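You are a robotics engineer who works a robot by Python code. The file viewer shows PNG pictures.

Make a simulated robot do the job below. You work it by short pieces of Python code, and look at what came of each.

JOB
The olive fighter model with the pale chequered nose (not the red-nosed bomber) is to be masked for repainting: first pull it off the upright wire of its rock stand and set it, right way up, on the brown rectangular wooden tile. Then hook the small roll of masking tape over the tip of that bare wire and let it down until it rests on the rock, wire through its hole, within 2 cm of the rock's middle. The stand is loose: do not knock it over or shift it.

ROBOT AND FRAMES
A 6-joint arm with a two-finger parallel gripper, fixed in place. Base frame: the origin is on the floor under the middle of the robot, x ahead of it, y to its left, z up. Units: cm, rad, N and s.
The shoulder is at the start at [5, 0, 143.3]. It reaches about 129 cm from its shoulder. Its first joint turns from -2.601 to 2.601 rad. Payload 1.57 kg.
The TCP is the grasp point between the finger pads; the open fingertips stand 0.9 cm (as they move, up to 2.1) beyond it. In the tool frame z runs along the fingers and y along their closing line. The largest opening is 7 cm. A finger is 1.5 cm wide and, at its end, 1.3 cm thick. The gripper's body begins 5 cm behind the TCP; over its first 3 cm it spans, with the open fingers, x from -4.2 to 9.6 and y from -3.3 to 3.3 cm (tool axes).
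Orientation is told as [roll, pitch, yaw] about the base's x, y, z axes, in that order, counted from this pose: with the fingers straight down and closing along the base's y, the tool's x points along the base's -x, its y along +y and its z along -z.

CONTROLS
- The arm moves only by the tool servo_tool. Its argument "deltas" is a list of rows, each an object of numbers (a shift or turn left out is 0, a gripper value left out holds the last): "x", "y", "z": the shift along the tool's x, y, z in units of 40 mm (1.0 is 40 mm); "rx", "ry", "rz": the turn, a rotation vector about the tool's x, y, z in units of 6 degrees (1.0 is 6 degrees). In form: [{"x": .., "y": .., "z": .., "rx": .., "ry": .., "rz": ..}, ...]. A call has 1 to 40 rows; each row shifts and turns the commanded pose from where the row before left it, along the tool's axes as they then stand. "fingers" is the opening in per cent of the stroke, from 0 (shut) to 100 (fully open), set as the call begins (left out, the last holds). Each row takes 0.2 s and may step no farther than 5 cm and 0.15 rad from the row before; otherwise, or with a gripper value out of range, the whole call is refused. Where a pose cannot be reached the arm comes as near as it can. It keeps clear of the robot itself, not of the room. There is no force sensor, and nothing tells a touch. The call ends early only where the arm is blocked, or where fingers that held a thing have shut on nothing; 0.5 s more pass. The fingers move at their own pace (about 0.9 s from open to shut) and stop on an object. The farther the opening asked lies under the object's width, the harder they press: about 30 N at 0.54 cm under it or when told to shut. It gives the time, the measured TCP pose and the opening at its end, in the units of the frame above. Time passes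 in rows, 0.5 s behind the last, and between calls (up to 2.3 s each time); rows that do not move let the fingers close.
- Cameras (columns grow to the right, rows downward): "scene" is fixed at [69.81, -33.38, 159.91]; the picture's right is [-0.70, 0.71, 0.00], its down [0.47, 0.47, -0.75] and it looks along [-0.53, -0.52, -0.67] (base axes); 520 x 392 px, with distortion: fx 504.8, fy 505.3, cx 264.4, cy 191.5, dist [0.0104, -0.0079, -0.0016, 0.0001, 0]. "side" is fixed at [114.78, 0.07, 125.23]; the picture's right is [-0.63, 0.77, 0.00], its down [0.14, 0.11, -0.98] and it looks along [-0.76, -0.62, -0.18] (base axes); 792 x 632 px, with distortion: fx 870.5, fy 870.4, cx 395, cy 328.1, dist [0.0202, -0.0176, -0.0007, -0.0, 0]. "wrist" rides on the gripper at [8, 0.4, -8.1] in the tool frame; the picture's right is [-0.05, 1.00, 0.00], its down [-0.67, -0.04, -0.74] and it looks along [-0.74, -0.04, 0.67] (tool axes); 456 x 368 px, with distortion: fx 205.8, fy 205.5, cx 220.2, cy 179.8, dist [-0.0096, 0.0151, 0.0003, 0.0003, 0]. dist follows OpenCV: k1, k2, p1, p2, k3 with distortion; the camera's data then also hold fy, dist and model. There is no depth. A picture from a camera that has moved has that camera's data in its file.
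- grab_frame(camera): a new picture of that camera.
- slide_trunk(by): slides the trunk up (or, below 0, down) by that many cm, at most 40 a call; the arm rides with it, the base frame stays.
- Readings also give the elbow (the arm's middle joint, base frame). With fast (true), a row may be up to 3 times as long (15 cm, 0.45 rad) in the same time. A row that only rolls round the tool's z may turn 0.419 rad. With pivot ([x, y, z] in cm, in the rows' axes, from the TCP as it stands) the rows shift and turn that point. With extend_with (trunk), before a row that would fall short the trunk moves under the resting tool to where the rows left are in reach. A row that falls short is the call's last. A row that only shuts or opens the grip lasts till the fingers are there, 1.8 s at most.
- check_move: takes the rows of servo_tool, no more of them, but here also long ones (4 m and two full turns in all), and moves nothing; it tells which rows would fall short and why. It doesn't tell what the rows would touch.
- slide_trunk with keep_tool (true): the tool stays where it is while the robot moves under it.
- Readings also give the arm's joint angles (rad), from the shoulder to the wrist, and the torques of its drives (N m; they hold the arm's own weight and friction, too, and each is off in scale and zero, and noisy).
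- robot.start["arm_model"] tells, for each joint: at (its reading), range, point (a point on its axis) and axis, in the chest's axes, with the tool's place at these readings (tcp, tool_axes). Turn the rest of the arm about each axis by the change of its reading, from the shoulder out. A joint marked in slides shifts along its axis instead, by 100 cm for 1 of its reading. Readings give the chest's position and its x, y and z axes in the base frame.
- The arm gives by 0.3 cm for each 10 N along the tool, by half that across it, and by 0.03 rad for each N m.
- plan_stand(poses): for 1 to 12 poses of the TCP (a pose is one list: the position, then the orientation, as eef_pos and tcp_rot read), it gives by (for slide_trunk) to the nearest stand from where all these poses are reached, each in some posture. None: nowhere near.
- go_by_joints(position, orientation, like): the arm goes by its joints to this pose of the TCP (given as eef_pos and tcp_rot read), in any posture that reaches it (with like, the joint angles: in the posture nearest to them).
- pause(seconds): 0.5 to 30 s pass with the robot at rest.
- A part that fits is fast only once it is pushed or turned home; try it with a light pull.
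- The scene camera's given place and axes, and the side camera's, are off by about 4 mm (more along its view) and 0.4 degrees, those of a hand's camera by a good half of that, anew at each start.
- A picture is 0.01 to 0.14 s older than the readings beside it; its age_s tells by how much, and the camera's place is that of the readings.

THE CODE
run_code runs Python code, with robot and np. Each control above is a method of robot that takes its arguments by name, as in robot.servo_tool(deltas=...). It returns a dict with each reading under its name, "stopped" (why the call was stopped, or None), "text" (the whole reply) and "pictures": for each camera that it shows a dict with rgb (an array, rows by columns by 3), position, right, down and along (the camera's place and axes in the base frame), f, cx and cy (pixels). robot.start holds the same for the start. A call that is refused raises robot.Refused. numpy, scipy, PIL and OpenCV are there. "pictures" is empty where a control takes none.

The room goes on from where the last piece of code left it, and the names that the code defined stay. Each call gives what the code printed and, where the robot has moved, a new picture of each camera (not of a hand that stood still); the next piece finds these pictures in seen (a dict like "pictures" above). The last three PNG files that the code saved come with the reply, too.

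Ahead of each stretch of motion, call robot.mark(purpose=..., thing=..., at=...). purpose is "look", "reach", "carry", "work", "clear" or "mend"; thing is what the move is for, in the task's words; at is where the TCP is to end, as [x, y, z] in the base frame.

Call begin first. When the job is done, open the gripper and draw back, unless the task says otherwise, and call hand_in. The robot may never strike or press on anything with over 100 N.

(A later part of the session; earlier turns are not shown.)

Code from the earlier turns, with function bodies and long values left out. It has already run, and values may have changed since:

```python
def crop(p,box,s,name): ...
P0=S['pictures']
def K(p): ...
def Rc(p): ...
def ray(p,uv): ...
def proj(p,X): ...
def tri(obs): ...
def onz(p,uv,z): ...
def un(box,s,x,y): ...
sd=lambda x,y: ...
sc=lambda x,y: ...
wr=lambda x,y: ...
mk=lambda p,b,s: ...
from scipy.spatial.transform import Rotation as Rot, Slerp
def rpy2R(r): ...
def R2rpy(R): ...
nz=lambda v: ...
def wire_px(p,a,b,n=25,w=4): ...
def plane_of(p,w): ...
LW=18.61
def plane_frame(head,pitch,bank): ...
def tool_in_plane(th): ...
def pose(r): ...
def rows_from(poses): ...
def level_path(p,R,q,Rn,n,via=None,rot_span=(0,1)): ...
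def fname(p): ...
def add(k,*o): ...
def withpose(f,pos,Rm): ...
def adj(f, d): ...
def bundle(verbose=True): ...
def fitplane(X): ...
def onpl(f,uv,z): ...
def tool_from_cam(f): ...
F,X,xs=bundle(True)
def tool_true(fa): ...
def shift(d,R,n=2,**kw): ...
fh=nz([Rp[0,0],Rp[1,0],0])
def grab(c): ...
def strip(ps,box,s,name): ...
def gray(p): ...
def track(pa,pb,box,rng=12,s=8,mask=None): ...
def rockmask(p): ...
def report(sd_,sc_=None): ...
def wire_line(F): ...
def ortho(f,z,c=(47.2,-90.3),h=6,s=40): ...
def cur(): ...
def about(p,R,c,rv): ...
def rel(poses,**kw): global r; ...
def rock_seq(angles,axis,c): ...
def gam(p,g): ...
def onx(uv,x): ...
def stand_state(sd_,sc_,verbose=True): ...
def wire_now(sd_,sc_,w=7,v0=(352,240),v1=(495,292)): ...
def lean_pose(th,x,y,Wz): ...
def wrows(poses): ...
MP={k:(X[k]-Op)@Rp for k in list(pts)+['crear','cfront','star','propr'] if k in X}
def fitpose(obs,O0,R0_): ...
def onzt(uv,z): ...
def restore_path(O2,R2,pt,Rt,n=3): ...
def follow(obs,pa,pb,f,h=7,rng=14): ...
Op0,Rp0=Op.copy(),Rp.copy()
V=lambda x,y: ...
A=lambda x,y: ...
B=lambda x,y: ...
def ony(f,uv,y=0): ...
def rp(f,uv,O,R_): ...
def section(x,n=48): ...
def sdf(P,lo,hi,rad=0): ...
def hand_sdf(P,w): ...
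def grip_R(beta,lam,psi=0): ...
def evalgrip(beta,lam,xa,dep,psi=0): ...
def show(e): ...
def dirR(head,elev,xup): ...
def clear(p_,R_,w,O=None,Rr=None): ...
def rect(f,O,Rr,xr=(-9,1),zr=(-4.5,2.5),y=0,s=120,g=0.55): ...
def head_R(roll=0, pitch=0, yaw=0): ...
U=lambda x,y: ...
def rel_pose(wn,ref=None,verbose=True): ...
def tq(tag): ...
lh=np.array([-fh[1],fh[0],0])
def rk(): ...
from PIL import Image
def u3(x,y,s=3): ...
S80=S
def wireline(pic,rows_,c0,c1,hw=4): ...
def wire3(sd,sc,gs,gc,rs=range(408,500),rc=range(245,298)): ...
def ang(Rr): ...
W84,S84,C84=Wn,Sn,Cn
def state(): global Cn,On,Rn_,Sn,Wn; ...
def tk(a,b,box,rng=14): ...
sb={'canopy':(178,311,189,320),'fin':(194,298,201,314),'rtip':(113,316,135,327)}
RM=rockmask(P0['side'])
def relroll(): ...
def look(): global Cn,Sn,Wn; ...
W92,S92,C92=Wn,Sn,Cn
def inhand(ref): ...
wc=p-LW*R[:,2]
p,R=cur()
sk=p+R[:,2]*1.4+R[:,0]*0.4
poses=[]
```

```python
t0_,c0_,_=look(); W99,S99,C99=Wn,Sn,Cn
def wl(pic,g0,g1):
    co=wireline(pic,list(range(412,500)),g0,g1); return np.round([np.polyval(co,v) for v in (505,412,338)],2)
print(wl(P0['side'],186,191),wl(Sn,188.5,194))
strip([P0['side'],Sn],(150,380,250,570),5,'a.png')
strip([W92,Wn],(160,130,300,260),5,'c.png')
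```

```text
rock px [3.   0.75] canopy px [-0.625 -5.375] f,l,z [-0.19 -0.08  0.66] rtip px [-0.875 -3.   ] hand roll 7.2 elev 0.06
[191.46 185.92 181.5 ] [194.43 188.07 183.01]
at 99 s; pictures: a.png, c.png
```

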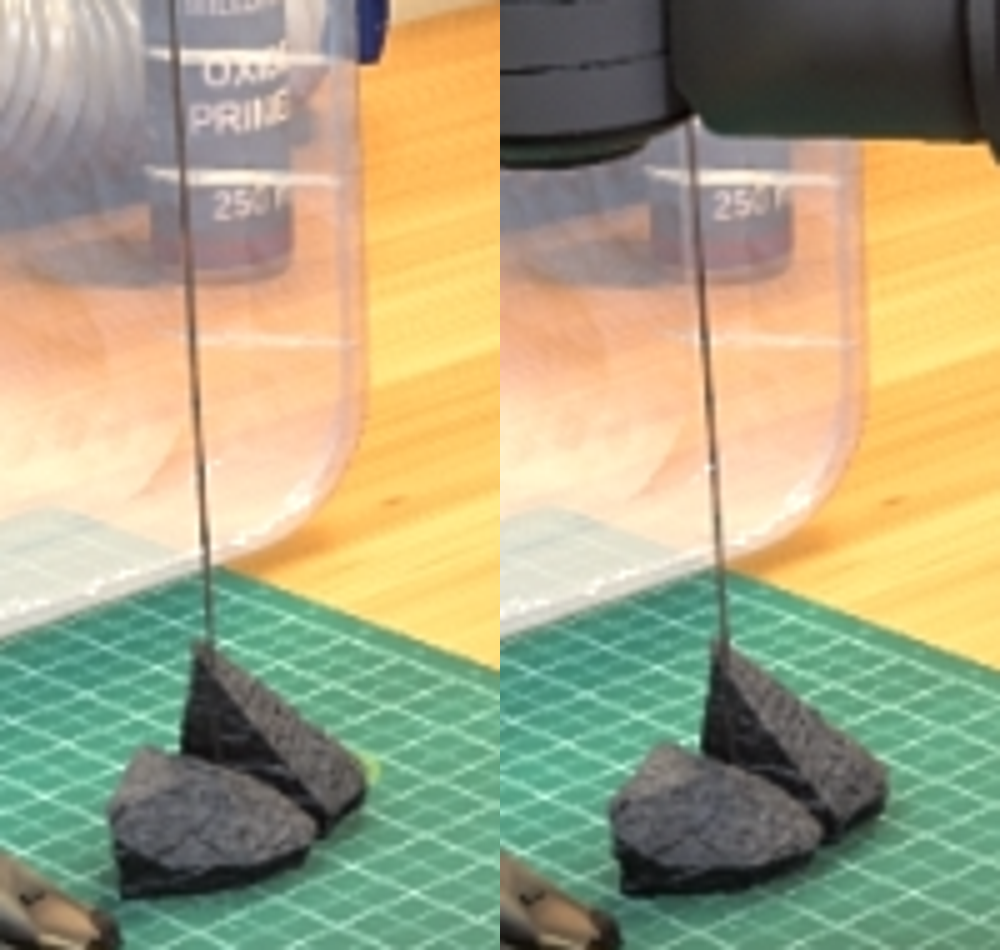

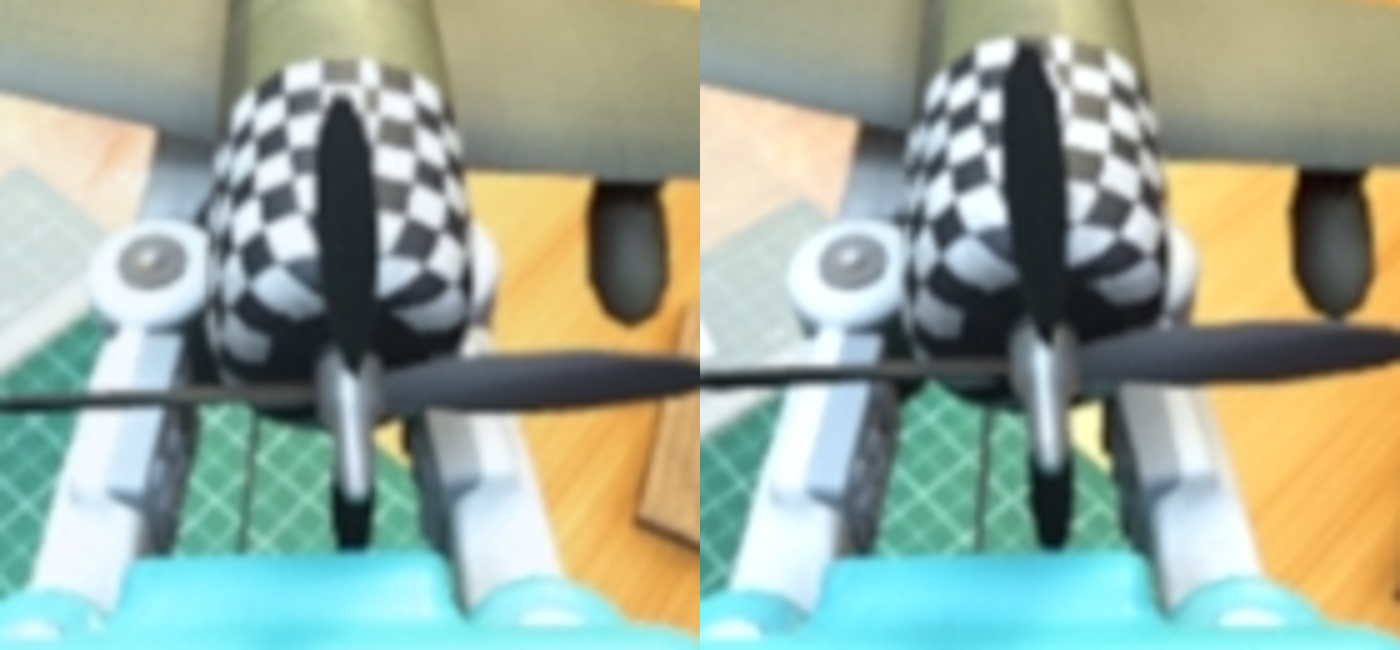

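```python
robot.mark(purpose='work',thing='fighter model: pull it off the wire',at=[float(v) for v in cur()[0]+[0,0,3.5]])
r=robot.slide_trunk(by=0.6); tq('up')
t_,c_,w_=look(); inhand(W92)
if np.abs(t_-t0_).max()<1.2:
    r=robot.slide_trunk(by=2.9); tq('up')
    Sn,t_=rk(); Wn=grab('wrist'); Cn=grab('scene'); inhand(W92)
    print(wl(Sn,188.5,194))
strip([P0['side'],Sn],(110,260,260,570),3,'a.png')
strip([C99,Cn],(40,135,170,260),6,'b.png')
```

```text
up 99.4 [48.7, -89.4, 104.78] 0.54 [-0.14, 0.06, -0.03, -0.03, -1.2, 0.07, -0.02] [-1.569, -1.4, -1.696] None
   rock px [3.125 1.   ] canopy px [ -0.875 -10.   ] f,l,z [-0.16 -0.08  1.26] rtip px [-1.75  -7.875] hand roll 7.15 elev -0.12
   wrist star [ 0.9 -1.9] canopy [-1.1 -1.8] spinner [-1.1 -4.8] tail [16.  5.]
up 100.4 [48.78, -89.35, 107.57] 0.54 [0.06, 0.06, -0.11, 0.21, -1.46, -0.02, 0.03] [-1.569, -1.4, -1.696] None
   rock px [3.125 1.   ]
   wrist star [ 0.9 -2. ] canopy [-1.2 -1.8] spinner [-1.2 -4.9] tail [16.   4.9]
[194.65 189.05 184.59]
at 100 s; pictures: scene, wrist, side, a.png, b.png
```

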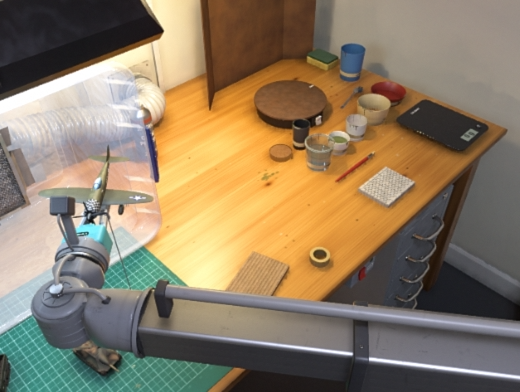

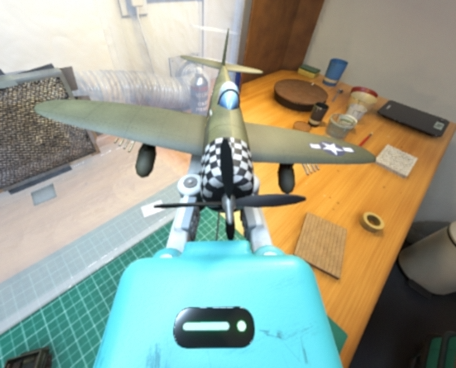

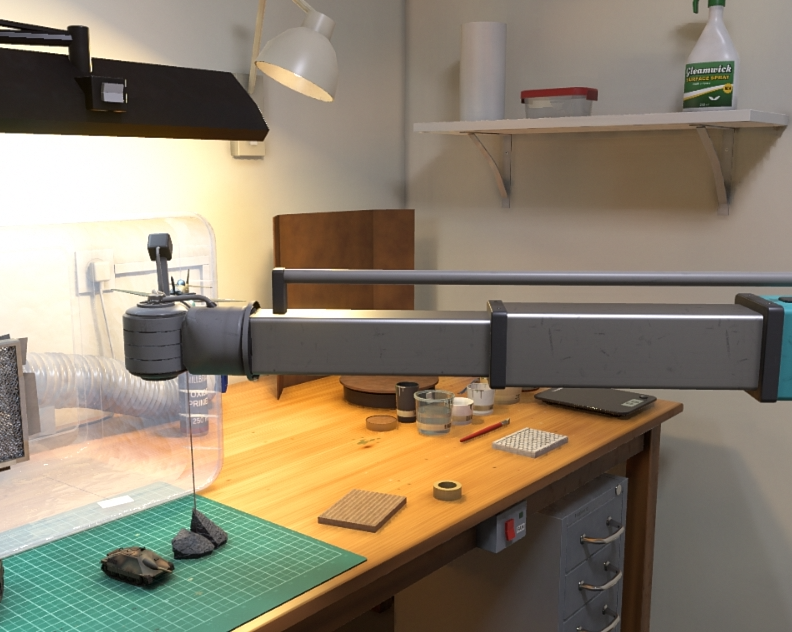

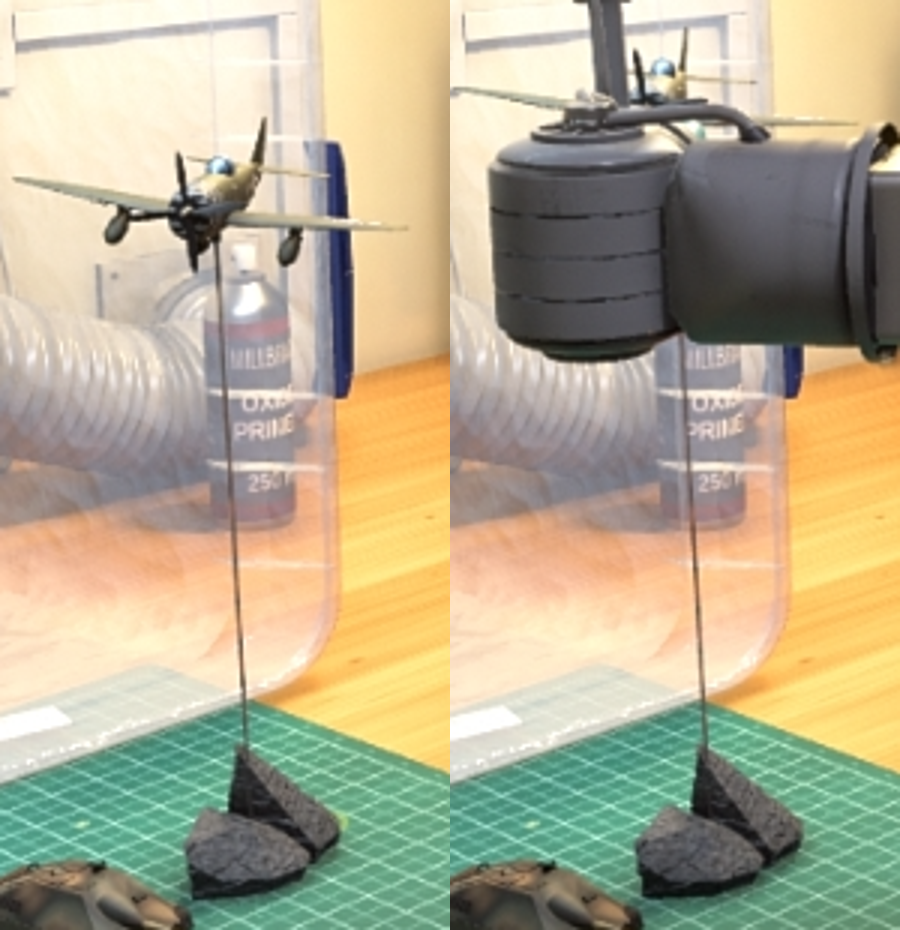

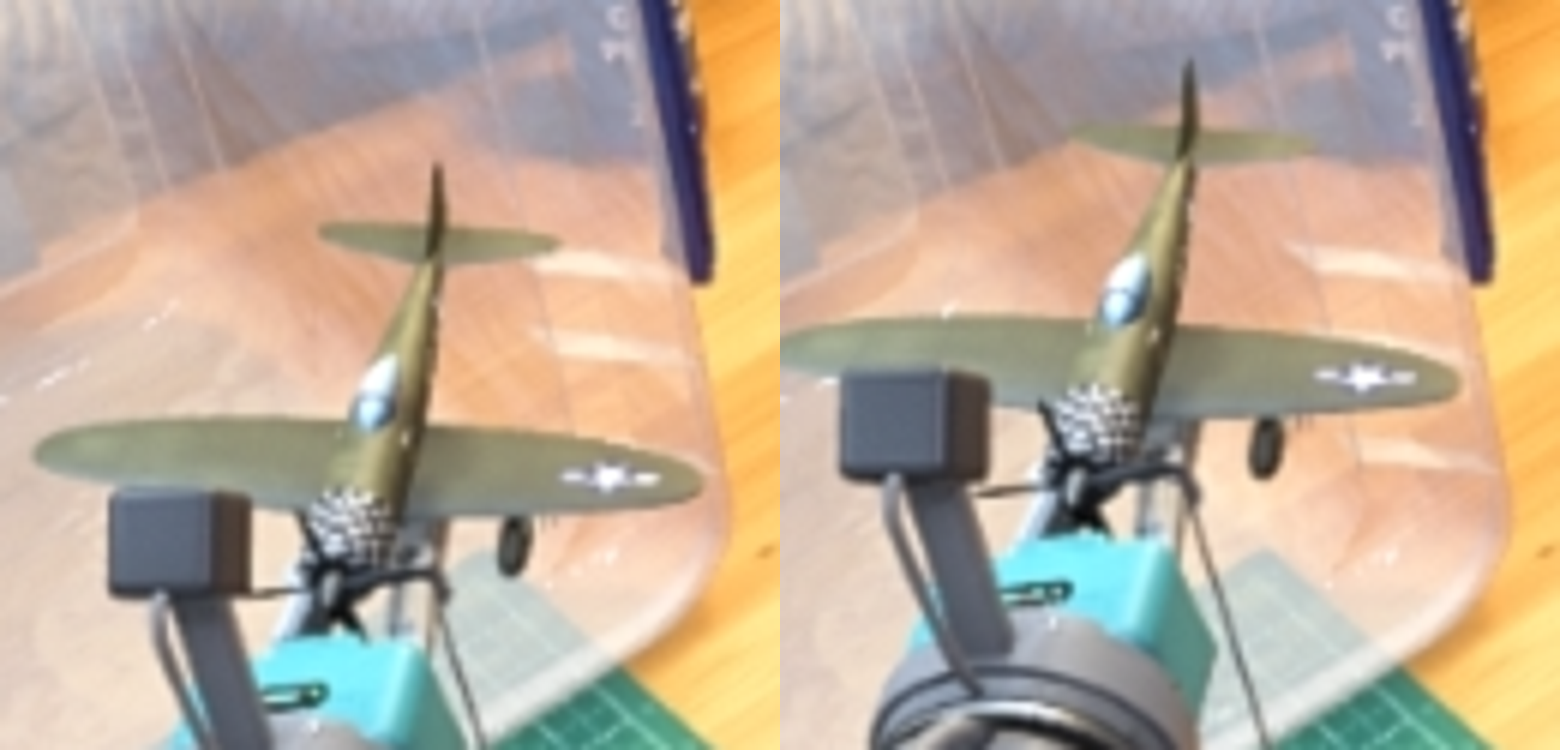

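```python
W100=grab('wrist'); S100=grab('side'); C100=grab('scene')
Image.fromarray(W100['rgb'][:270]).resize((1824,1080),Image.LANCZOS).save('w.png')
def HR(head,phi,roll=0):
    h,ph=np.radians([head,phi]); f=np.array([np.cos(h),np.sin(h),0]); y=np.array([-f[1],f[0],0]); z=-f*np.cos(ph)-np.array([0,0,1.])*np.sin(ph)
    return Rot.from_rotvec(-z*np.radians(roll)).as_matrix()@np.c_[np.cross(y,z),y,z]
def toH(R):
    head=np.degrees(np.arctan2(-R[1,2],-R[0,2])); phi=-np.degrees(np.arcsin(R[2,2])); B=HR(head,phi)
    return head,phi,np.degrees(np.arctan2(R[:,1]@B[:,0],R[:,1]@B[:,1]))
p,R=cur(); print(p,toH(R))
am=robot.start['arm_model']; print({k:(v if k!='joints' else None) for k,v in am.items()} if isinstance(am,dict) else am)
print(robot.plan_stand(poses=[[26,-80.3,78.]+list(map(float,R2rpy(HR(17,27))))])['text'])
```

```text
[ 48.75775634 -89.3730637  107.65261771] (np.float64(46.405417119527115), np.float64(0.07090760248757348), np.float64(7.228394675269631))
{'at': [1.22191, 0.0, 0.07435, 0.04852, -0.00017, -1.5708, -1.22173], 'range': [[-2.56563, 2.56563], [0.0, 0.0], [0.0, 0.31416], [0.0, 0.31416], [-2.86234, 2.86234], [-2.00713, 2.00713], [-3.00197, 3.00197]], 'point': [[5.0, 0.0, -10.98], [5.0, 0.0, 0.02], [19.85, -40.81, 0.02], [22.2, -47.25, 0.02], [22.2, -47.25, 0.02], [25.62, -56.65, 0.02], [25.62, -56.65, -6.48]], 'axis': [[0.0, 0.0, -1.0], [0.0, 0.0, 0.0], [0.3419, -0.9397, 0.0], [0.3419, -0.9397, 0.0], [0.3419, -0.9397, 0.0], [-0.9397, -0.3419, 0.0001], [-0.0001, 0.0, -1.0]], 'slides': [False, False, True, True, False, False, False], 'tcp': [25.61, -56.65, -18.59], 'tool_axes': [[-1.0, 0.0001, 0.0001], [0.0001, 1.0, 0.0], [-0.0001, 0.0, -1.0]]}
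by: None
at 100 s; pictures: scene, wrist, side, w.png
```

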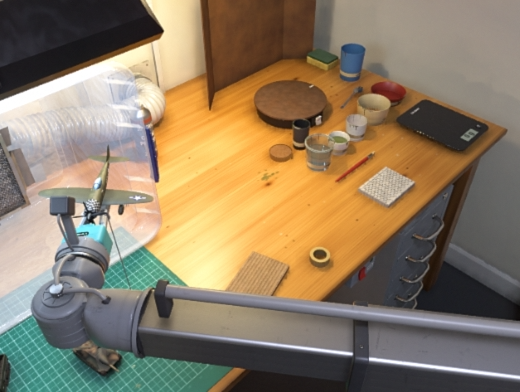

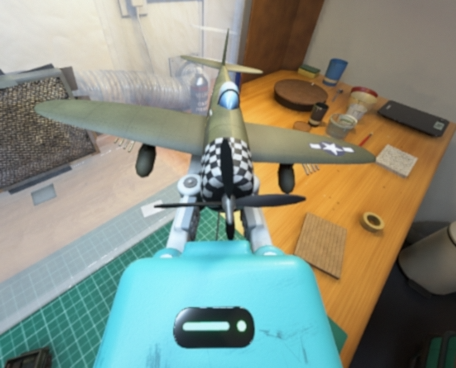

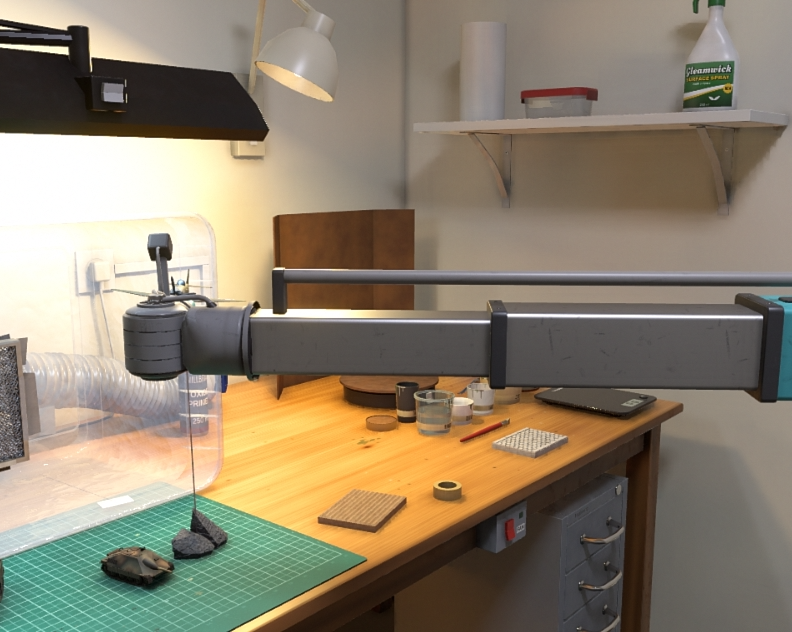

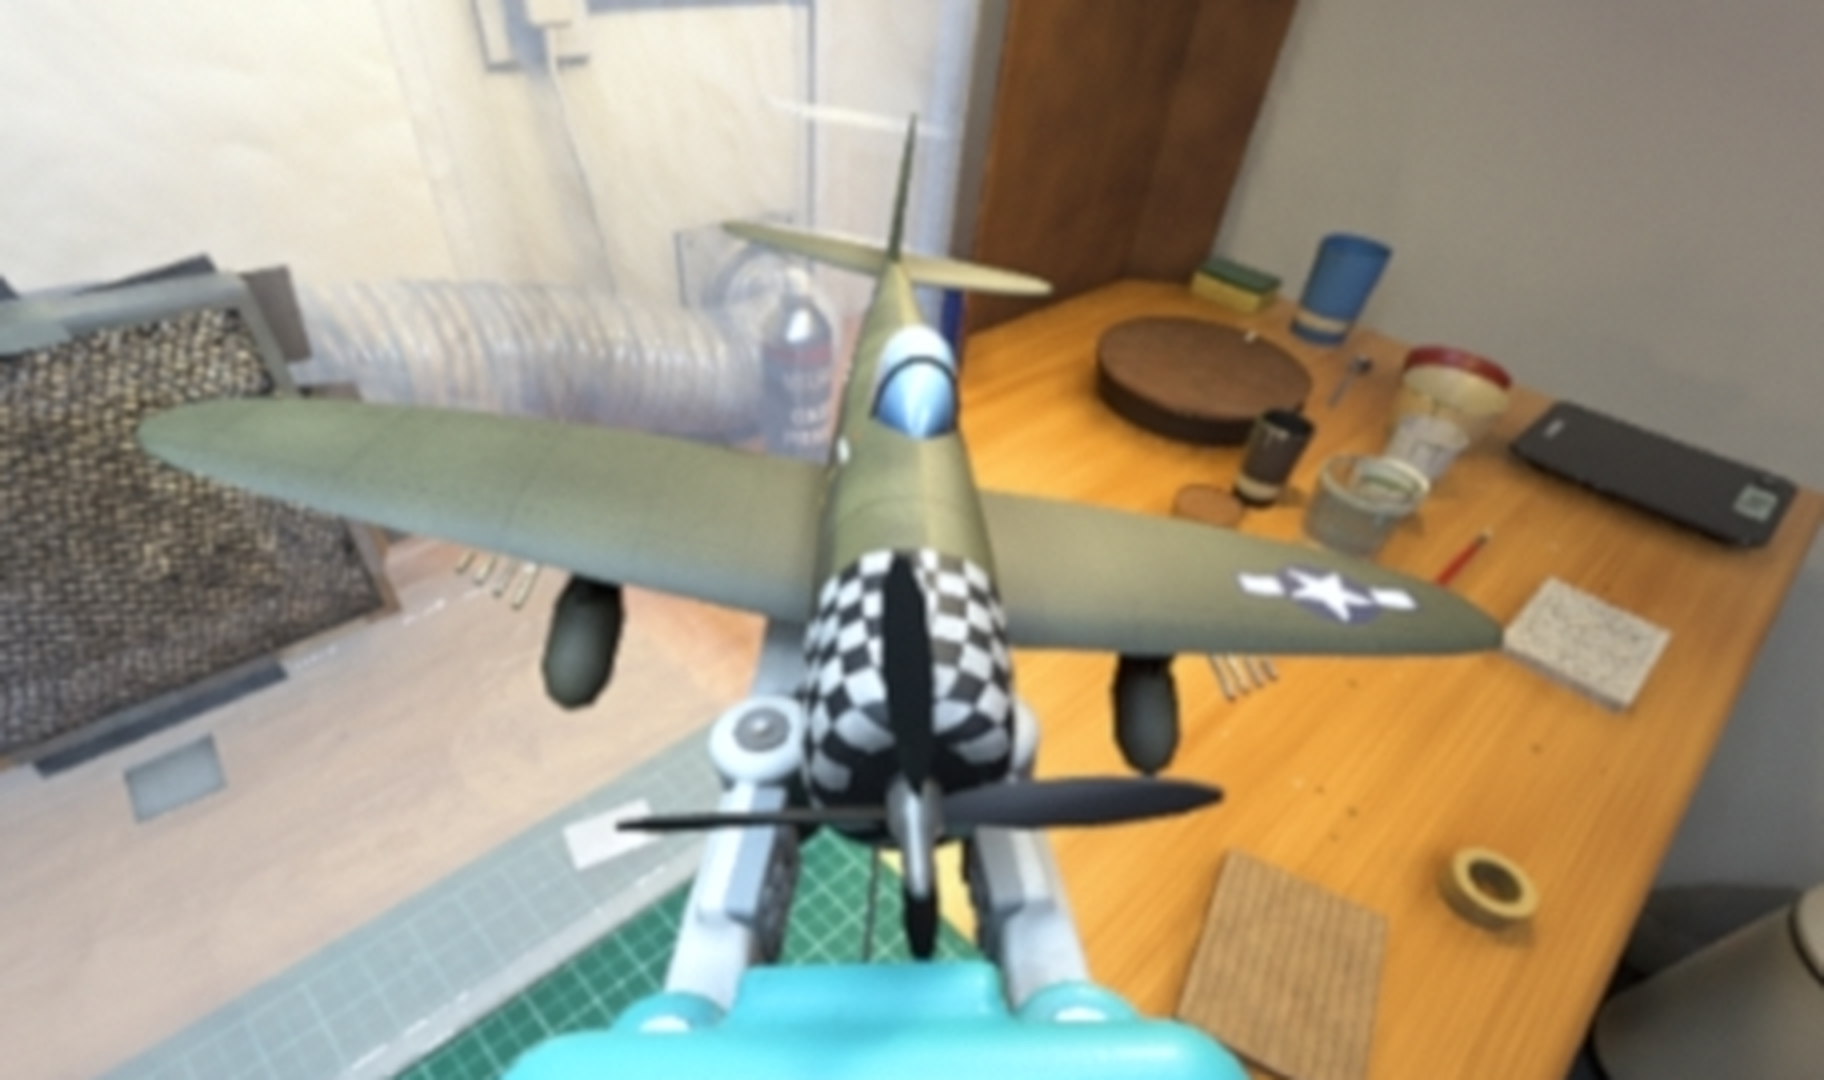

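```python
f100=adj(W100,xs[12:18])
pts={'rtip':(138,433),'ltip':(1503,635),'rstab':(724,227),'lstab':(1052,289),'star':(1330,594),'proptop':(903,556),'propr':(616,826),'propl':(1223,796),'spinner':(921,897),'fin':(913,116)}
ow100=[(k,f100,u3(*v,s=4)) for k,v in pts.items()]
O1,R1=fitpose(ow100,Op0+[0,0,4],Rp0)[:2]
pt,Rt=tool_true(f100)
Oh=Rt.T@(O1-pt); Rh=Rt.T@R1
print(O1,ang(R1),'tcp in plane',R1.T@(pt-O1),'tool true',pt,toH(Rt)); print(Oh,np.round(Rh,3))
LP={'rudder':(-14.8,0,-0.55),'twheel':(-12.3,0,-1.3),'lstab':(-14.4,3.3,0),'rstab':(-14.4,-3.3,0),'ltip':(-5.4,8.3,-0.45),'rtip':(-5.4,-8.3,-0.45),'lbomb':(-5.6,3.6,-2.2),'rbomb':(-5.6,-3.6,-2.2),'lTE':(-7.4,3,-1.0),'le':(-3.8,0,-1.15),'com':(-6,0,-0.3)}
for phi in (20,24,27,30):
  for roll in (0,5):
    Rg=HR(17,phi,roll); d={k:Rg@(Oh+Rh@np.array(v)) for k,v in LP.items()}; d['ftip']=Rg@np.array([-0.75,0,2.1]); d['block']=Rg@np.array([-4.2,0,-6.1])
    ft=np.array([np.cos(np.radians(17)),np.sin(np.radians(17)),0])
    print(phi,roll,{k:round(float(v[2]),2) for k,v in d.items()},'f: rudder %.2f wheel %.2f com %.2f'%(d['rudder']@ft,d['twheel']@ft,d['com']@ft))
Tc=np.array([[30.72,-83.52],[28.13,-74.93],[16.79,-78.49],[19.44,-86.97]])
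print(Tc.mean(0),np.degrees(np.arctan2(*((Tc[0]+Tc[1]-Tc[2]-Tc[3])[::-1]))))
```

```text
rms 1.11
[ 52.0293621  -85.72633995 110.18203237] [-5.5   2.26 46.6 ] tcp in plane [-5.02202435  0.08849862 -2.25278466] tool true [ 48.73551268 -89.39612741 107.73523542] (np.float64(46.40530315885176), np.float64(0.07808279956925174), np.float64(7.192173033870647))
[ 2.4027262   0.44933915 -4.93240311] [[ 0.037 -0.22   0.975]
 [ 0.008  0.976  0.219]
 [-0.999 -0.     0.038]]
20 0 {'rudder': -2.13, 'twheel': -1.86, 'lstab': -2.16, 'rstab': -0.8, 'ltip': -0.21, 'rtip': 3.22, 'lbomb': -0.89, 'rbomb': 0.59, 'lTE': -0.37, 'le': 1.47, 'com': 1.41, 'ftip': -1.42, 'block': -1.86} f: rudder -9.69 wheel -7.10 com -1.63
20 5 {'rudder': -2.12, 'twheel': -1.86, 'lstab': -1.88, 'rstab': -1.05, 'ltip': 0.48, 'rtip': 2.57, 'lbomb': -0.61, 'rbomb': 0.29, 'lTE': -0.11, 'le': 1.48, 'com': 1.43, 'ftip': -1.42, 'block': -1.85} f: rudder -9.70 wheel -7.10 com -1.64
24 0 {'rudder': -2.8, 'twheel': -2.35, 'lstab': -2.8, 'rstab': -1.48, 'ltip': -0.24, 'rtip': 3.09, 'lbomb': -0.91, 'rbomb': 0.53, 'lTE': -0.54, 'le': 1.52, 'com': 1.3, 'ftip': -1.54, 'block': -1.36} f: rudder -9.52 wheel -6.95 com -1.73
24 5 {'rudder': -2.79, 'twheel': -2.35, 'lstab': -2.52, 'rstab': -1.72, 'ltip': 0.43, 'rtip': 2.46, 'lbomb': -0.64, 'rbomb': 0.24, 'lTE': -0.29, 'le': 1.53, 'com': 1.32, 'ftip': -1.54, 'block': -1.34} f: rudder -9.53 wheel -6.95 com -1.74
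27 0 {'rudder': -3.29, 'twheel': -2.71, 'lstab': -3.28, 'rstab': -1.99, 'ltip': -0.26, 'rtip': 2.99, 'lbomb': -0.92, 'rbomb': 0.49, 'lTE': -0.66, 'le': 1.55, 'com': 1.2, 'ftip': -1.62, 'block': -0.97} f: rudder -9.36 wheel -6.82 com -1.79
27 5 {'rudder': -3.28, 'twheel': -2.71, 'lstab': -3.0, 'rstab': -2.22, 'ltip': 0.4, 'rtip': 2.37, 'lbomb': -0.65, 'rbomb': 0.2, 'lTE': -0.42, 'le': 1.56, 'com': 1.22, 'ftip': -1.62, 'block': -0.96} f: rudder -9.37 wheel -6.82 com -1.80
30 0 {'rudder': -3.78, 'twheel': -3.07, 'lstab': -3.74, 'rstab': -2.48, 'ltip': -0.27, 'rtip': 2.88, 'lbomb': -0.93, 'rbomb': 0.44, 'lTE': -0.78, 'le': 1.58, 'com': 1.11, 'ftip': -1.7, 'block': -0.59} f: rudder -9.18 wheel -6.67 com -1.85
30 5 {'rudder': -3.77, 'twheel': -3.07, 'lstab': -3.48, 'rstab': -2.71, 'ltip': 0.36, 'rtip': 2.28, 'lbomb': -0.67, 'rbomb': 0.16, 'lTE': -0.55, 'le': 1.59, 'com': 1.13, 'ftip': -1.7, 'block': -0.57} f: rudder -9.18 wheel -6.67 com -1.87
[ 23.77   -80.9775] 17.218352086497614
at 100 s; pictures: none, as the robot has not moved
```

```python
def sm(t): t=np.clip(t,0,1); return t*t*(3-2*t)
def wpath(p,R,q_xy,H1,n,spans=((0,1),(0,1),(0,1)),via=None):
    H0=np.array(toH(R)); H1=np.array(H1,float); w0=p-LW*R[:,2]
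    Rg=HR(*H1); w1=np.r_[np.array(q_xy[:2])-LW*Rg[:2,2],w0[2]]
    out=[]
    for t in np.linspace(0,1,n+1):
        H=[H0[i]+(H1[i]-H0[i])*sm((t-spans[i][0])/(spans[i][1]-spans[i][0])) for i in range(3)]
        s_=sm(t); w=w0+(w1-w0)*s_
        if via is not None: w=w+4*s_*(1-s_)*np.r_[via,0]
        Rq=HR(*H); out.append((w+LW*Rq[:,2],Rq))
    return out
TH=17.2; ft=np.array([np.cos(np.radians(TH)),np.sin(np.radians(TH)),0]); lt=np.array([-ft[1],ft[0],0]); TC=np.array([23.77,-80.98,76.05])
p,R=cur()
goal=TC+ft*2.1+[0,0,2.9]
poses=wpath(p,R,goal,(TH,28,0),16,spans=((0,1),(0.45,1),(0,0.7)))
tipw=np.array([47.6,-90.1,105.5])
for q,Rq in poses[::2]:
    a_=q+Rq@(Oh+Rh@np.array([-5.4,-8.3,-0.45])); print(np.round(q,1),'rtip',np.round(a_,1))
rows=rows_from(poses)
print(robot.check_move(deltas=rows)['text'][:400])
```

```text
[ 48.8 -89.4 107.7] rtip [ 54.4 -95.3 110.2]
[ 47.6 -89.1 107.7] rtip [ 53.1 -95.1 110.3]
[ 44.6 -88.2 107.7] rtip [ 49.6 -94.6 110.5]
[ 40.4 -87.  107.7] rtip [ 44.9 -93.6 110.8]
[ 35.7 -85.5 107.4] rtip [ 39.5 -92.5 110.8]
[ 31.3 -83.9 105.5] rtip [ 34.  -91.2 109. ]
[ 28.  -82.2 102.6] rtip [ 29.6 -90.  105.9]
[ 26.3 -80.9 100. ] rtip [ 26.9 -88.9 103.1]
[ 25.8 -80.4  98.9] rtip [ 26.1 -88.4 101.9]
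every row is in reach
at 100 s; pictures: scene, wrist, side
```

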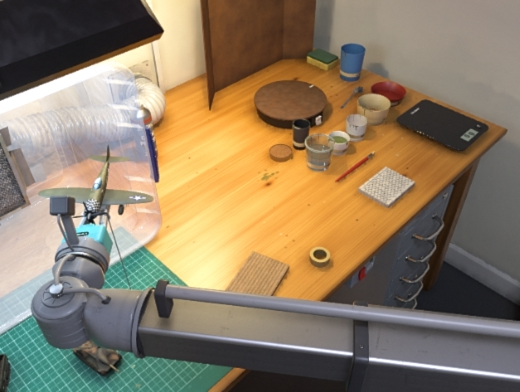

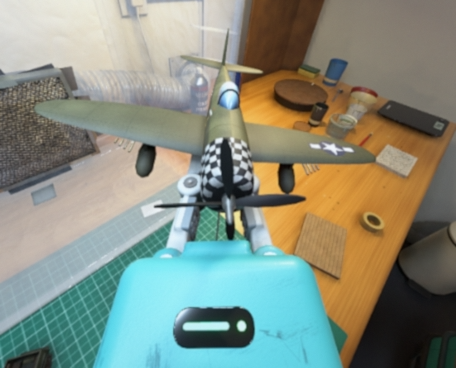

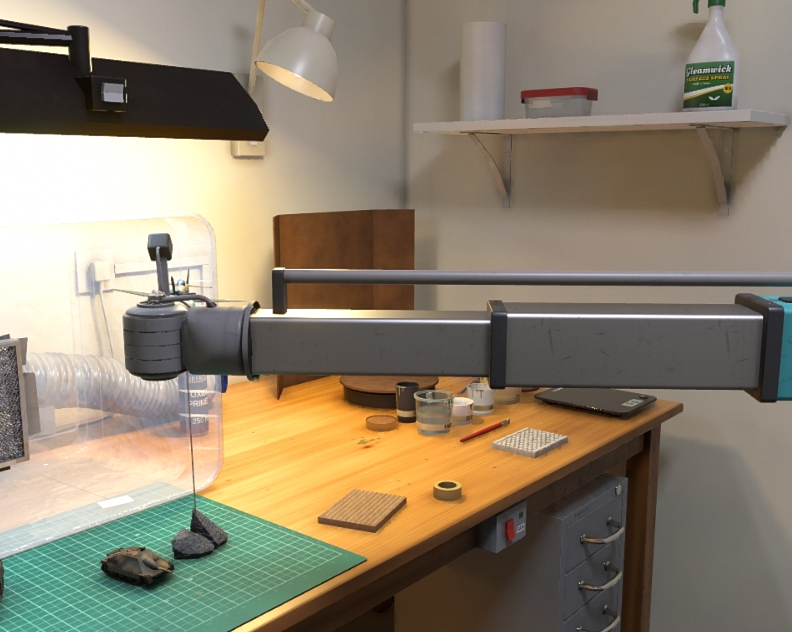

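```python
robot.mark(purpose='carry',thing='olive fighter model to the brown wooden tile',at=[float(v) for v in goal])
r=robot.servo_tool(deltas=rows); tq('carry')
Wa=grab('wrist'); Sa=grab('side'); Ca=grab('scene')
Wn=Wa; inhand(W100); rk()
p,R=cur(); print(p,toH(R))
if r['stopped'] is None and r['width']>0.4:
    r=robot.slide_trunk(by=float(80.5-p[2])); tq('down')
    Wn=grab('wrist'); Sn=grab('side'); Cn=grab('scene'); inhand(W100)
    p,R=cur(); print(p,toH(R))
    crop(Sn,(270,420,470,550),7,'a.png'); crop(Cn,(190,220,340,330),9,'b.png'); crop(Wn,(0,0,456,270),4,'c.png')
```

```text
carry 104.0 [25.73, -80.51, 98.87] 0.54 [0.27, 0.06, 0.46, 0.08, -1.2, 0.02, -0.01] [-1.084, -1.702, -1.501] None
   wrist star [ 0.1 -0.2] canopy [-0.4  0. ] spinner [-0.1  0.4] tail [ 0.8 -5.2]
   rock px [3.125 1.125]
[ 25.64266024 -80.4826271   98.88453062] (np.float64(17.21715453117309), np.float64(27.635868212784327), np.float64(-0.036493867353286844))
down 106.5 [25.83, -80.52, 80.56] 0.54 [0.63, 0.06, 0.12, -0.05, -1.14, -0.02, 0.01] [-1.08, -1.7, -1.501] None
   wrist star [ 0.2 -0.4] canopy [-0.1  0. ] spinner [-0.1  0.8] tail [ 0.6 -5.2]
[ 25.6680639  -80.47550195  80.53541956] (np.float64(17.281463969290712), np.float64(27.896159319987824), np.float64(-0.025431507895491912))
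at 107 s; pictures: scene, wrist, side, a.png, b.png, c.png
```

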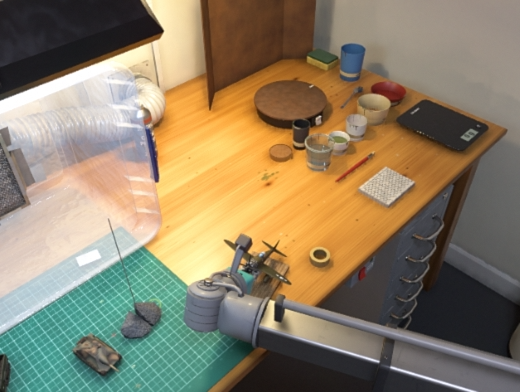

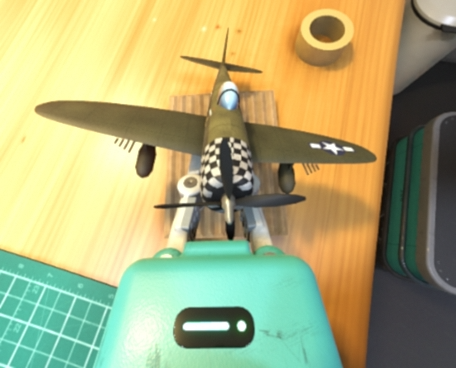

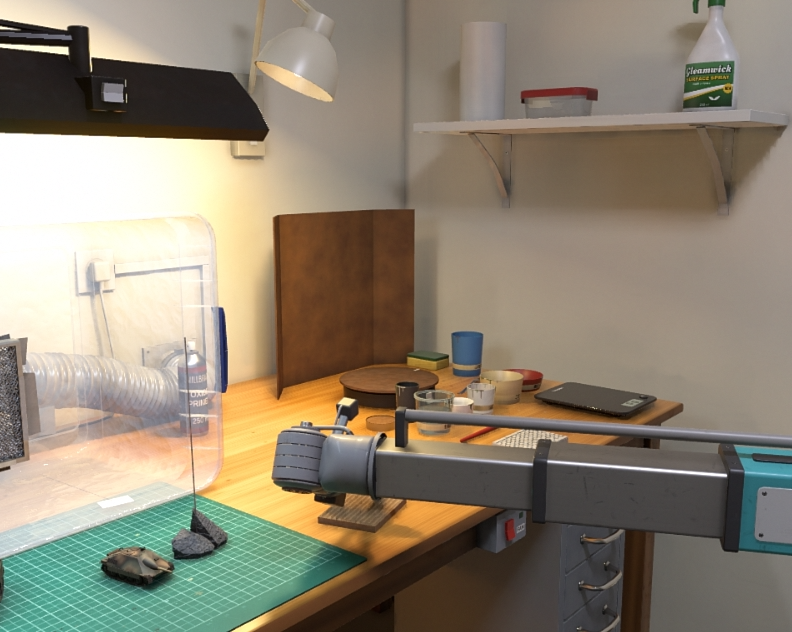

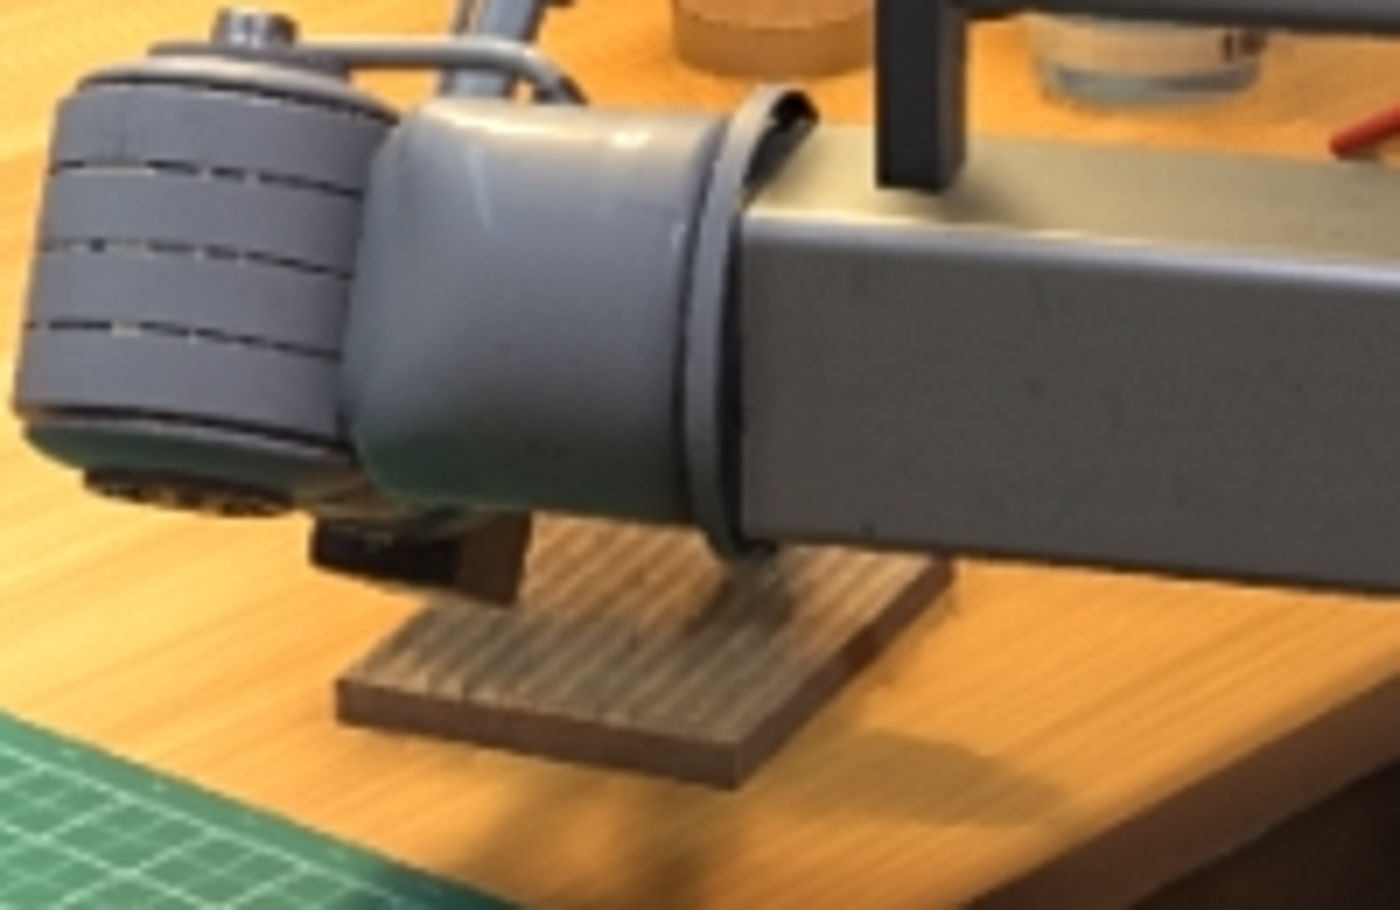

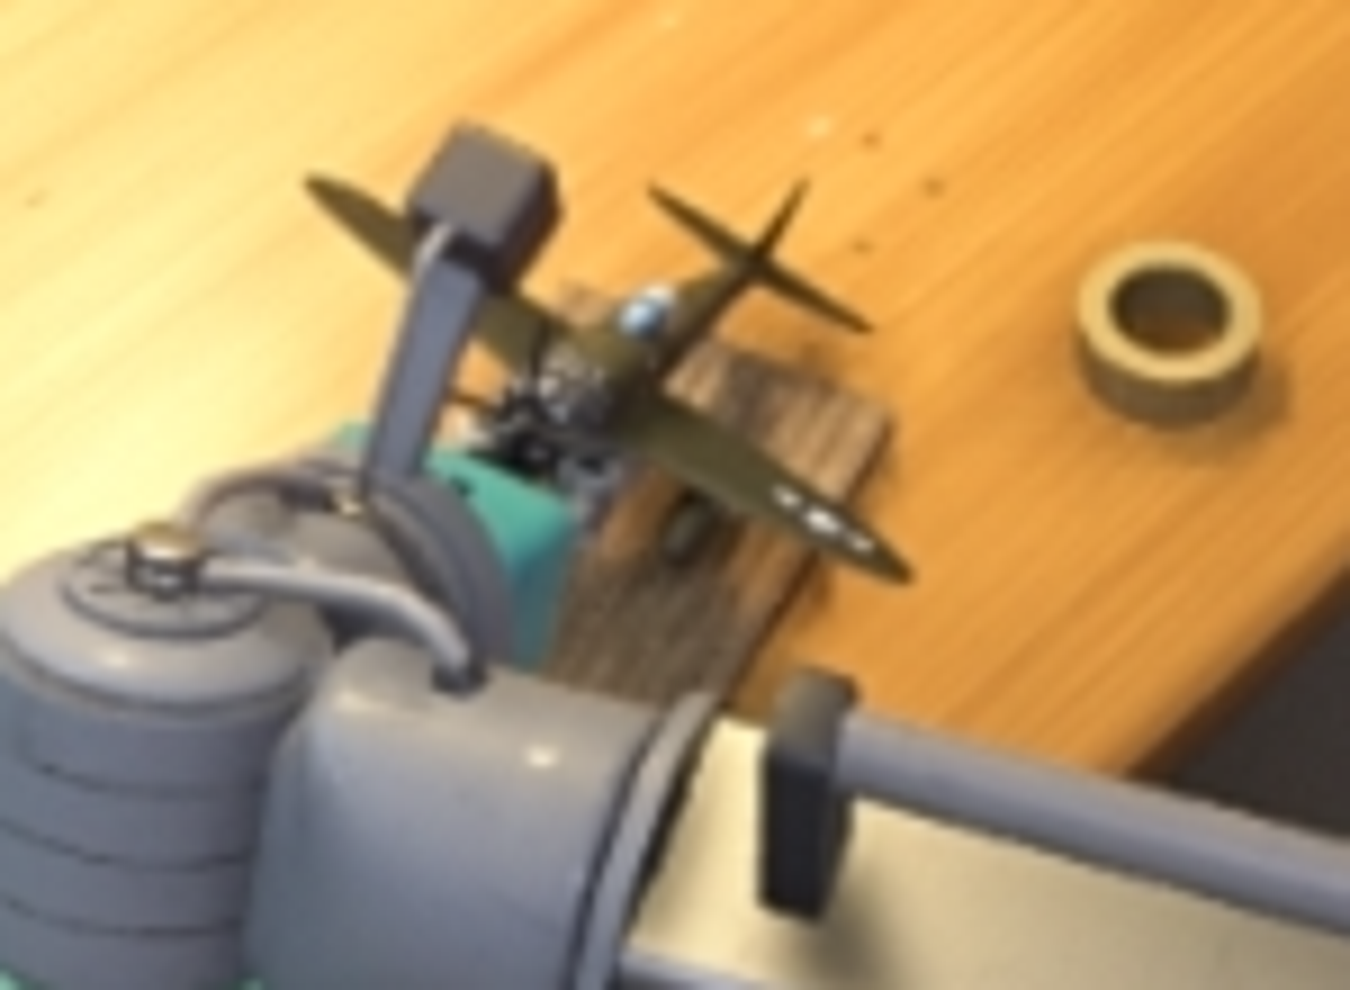

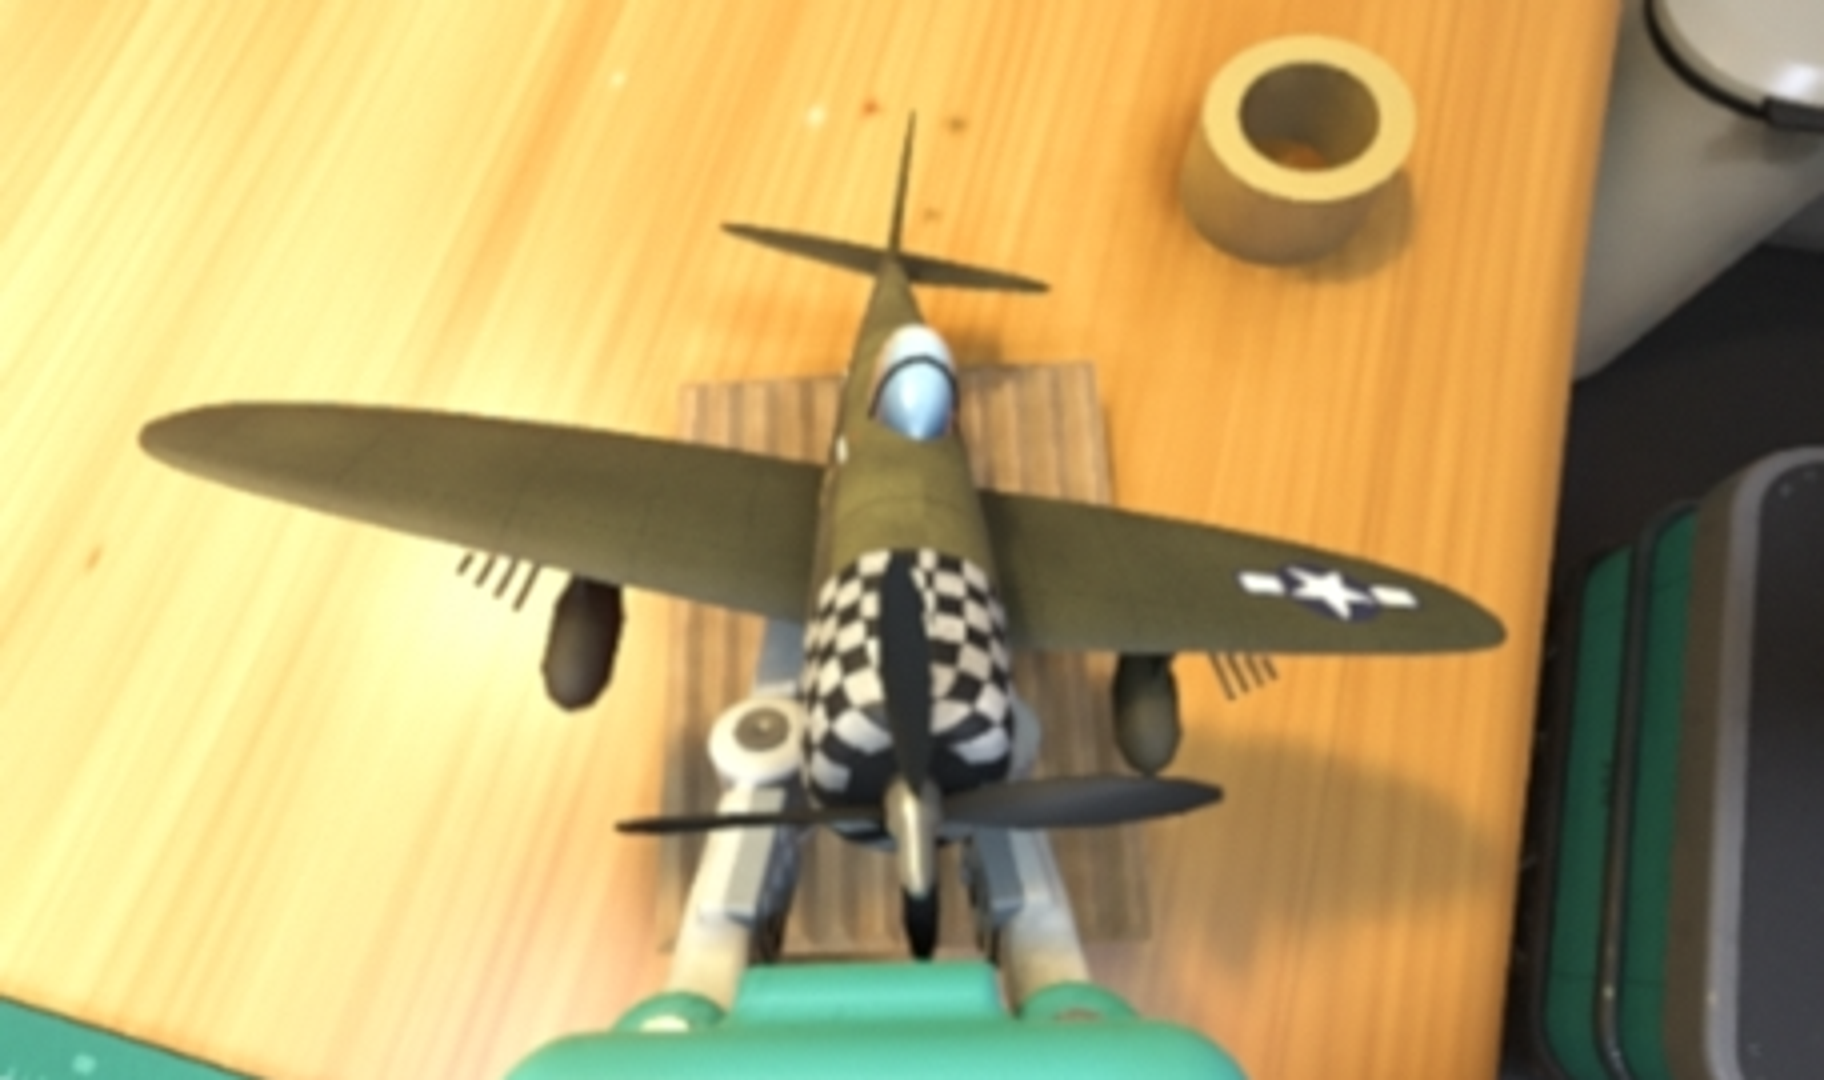

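```python
W107,S107,C107=Wn,Sn,Cn
f107=adj(W107,xs[12:18]); pt,Rt=tool_true(f107); print(pt,toH(Rt))
cs=[(660,950),(1150,938),(1093,362),(682,386)]
Q=np.array([onz(f107,u3(*c,s=4),76.05) for c in cs]); print(np.round(Q,2)); print(np.round(Q[:,:2]-Tc,2))
print('centre',Q.mean(0),'tcp f,l',(pt-Q.mean(0))@ft,(pt-Q.mean(0))@lt,'size',np.linalg.norm(Q[0]-Q[3]),np.linalg.norm(Q[1]-Q[2]),np.linalg.norm(Q[0]-Q[1]),np.linalg.norm(Q[2]-Q[3]))
for k,v in LP.items():
    x=pt+Rt@(Oh+Rh@np.array(v)); print(k,np.round([(x-TC)@ft,(x-TC)@lt,x[2]-76.05],2))
for k,uv in (('rtip',(306,180)),('ltip',(914,580)),('fin',(806,181)),('rstab',(650,187)),('lstab',(872,329))):
    u=un((190,220),9,*uv); w_=[o for o in ow100 if o[0]==k][0][2]
    X_=tri([(F['scene'],u),(f107,w_)]); print(k,np.round(np.array(u)-proj(F['scene'],pt+Rt@(Oh+Rh@MP[k])),1))
crop(Sn,(170,325,200,355),24,'a.png'); crop(Cn,(95,205,125,235),24,'b.png')
```

```text
[ 25.50612779 -80.43100389  80.51083912] (np.float64(17.301834947156646), np.float64(27.901015350611488), np.float64(0.009787571331635025))
[[ 30.46 -83.36  76.05]
 [ 27.88 -75.02  76.05]
 [ 16.66 -78.48  76.05]
 [ 19.32 -86.81  76.05]]
[[-0.26  0.16]
 [-0.25 -0.09]
 [-0.13  0.01]
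 [-0.12  0.16]]
centre [ 23.57977706 -80.91548002  76.05      ] tcp f,l 1.983464668353429 -0.10682786069629832 size 11.666001758791918 11.738267941024723 8.732456723802462 8.74090633892657
rudder [-7.49  0.2   1.02]
twheel [-4.96  0.06  1.64]
lstab [-7.08  3.55  1.04]
rstab [-7.74 -2.89  2.32]
ltip [1.44 8.41 4.2 ]
rtip [-0.24 -7.78  7.42]
lbomb [1.65 3.44 3.54]
rbomb [ 0.92 -3.58  4.93]
lTE [-0.56  3.1   3.76]
le [2.33 0.18 6.02]
com [0.01 0.34 5.64]
rtip [[-0.2  0.1]]
ltip [[-0.5 -0.4]]
fin [[-1.  -0.4]]
rstab [[-0.5 -0.3]]
lstab [[-0.9 -1. ]]
at 107 s; pictures: a.png, b.png
```

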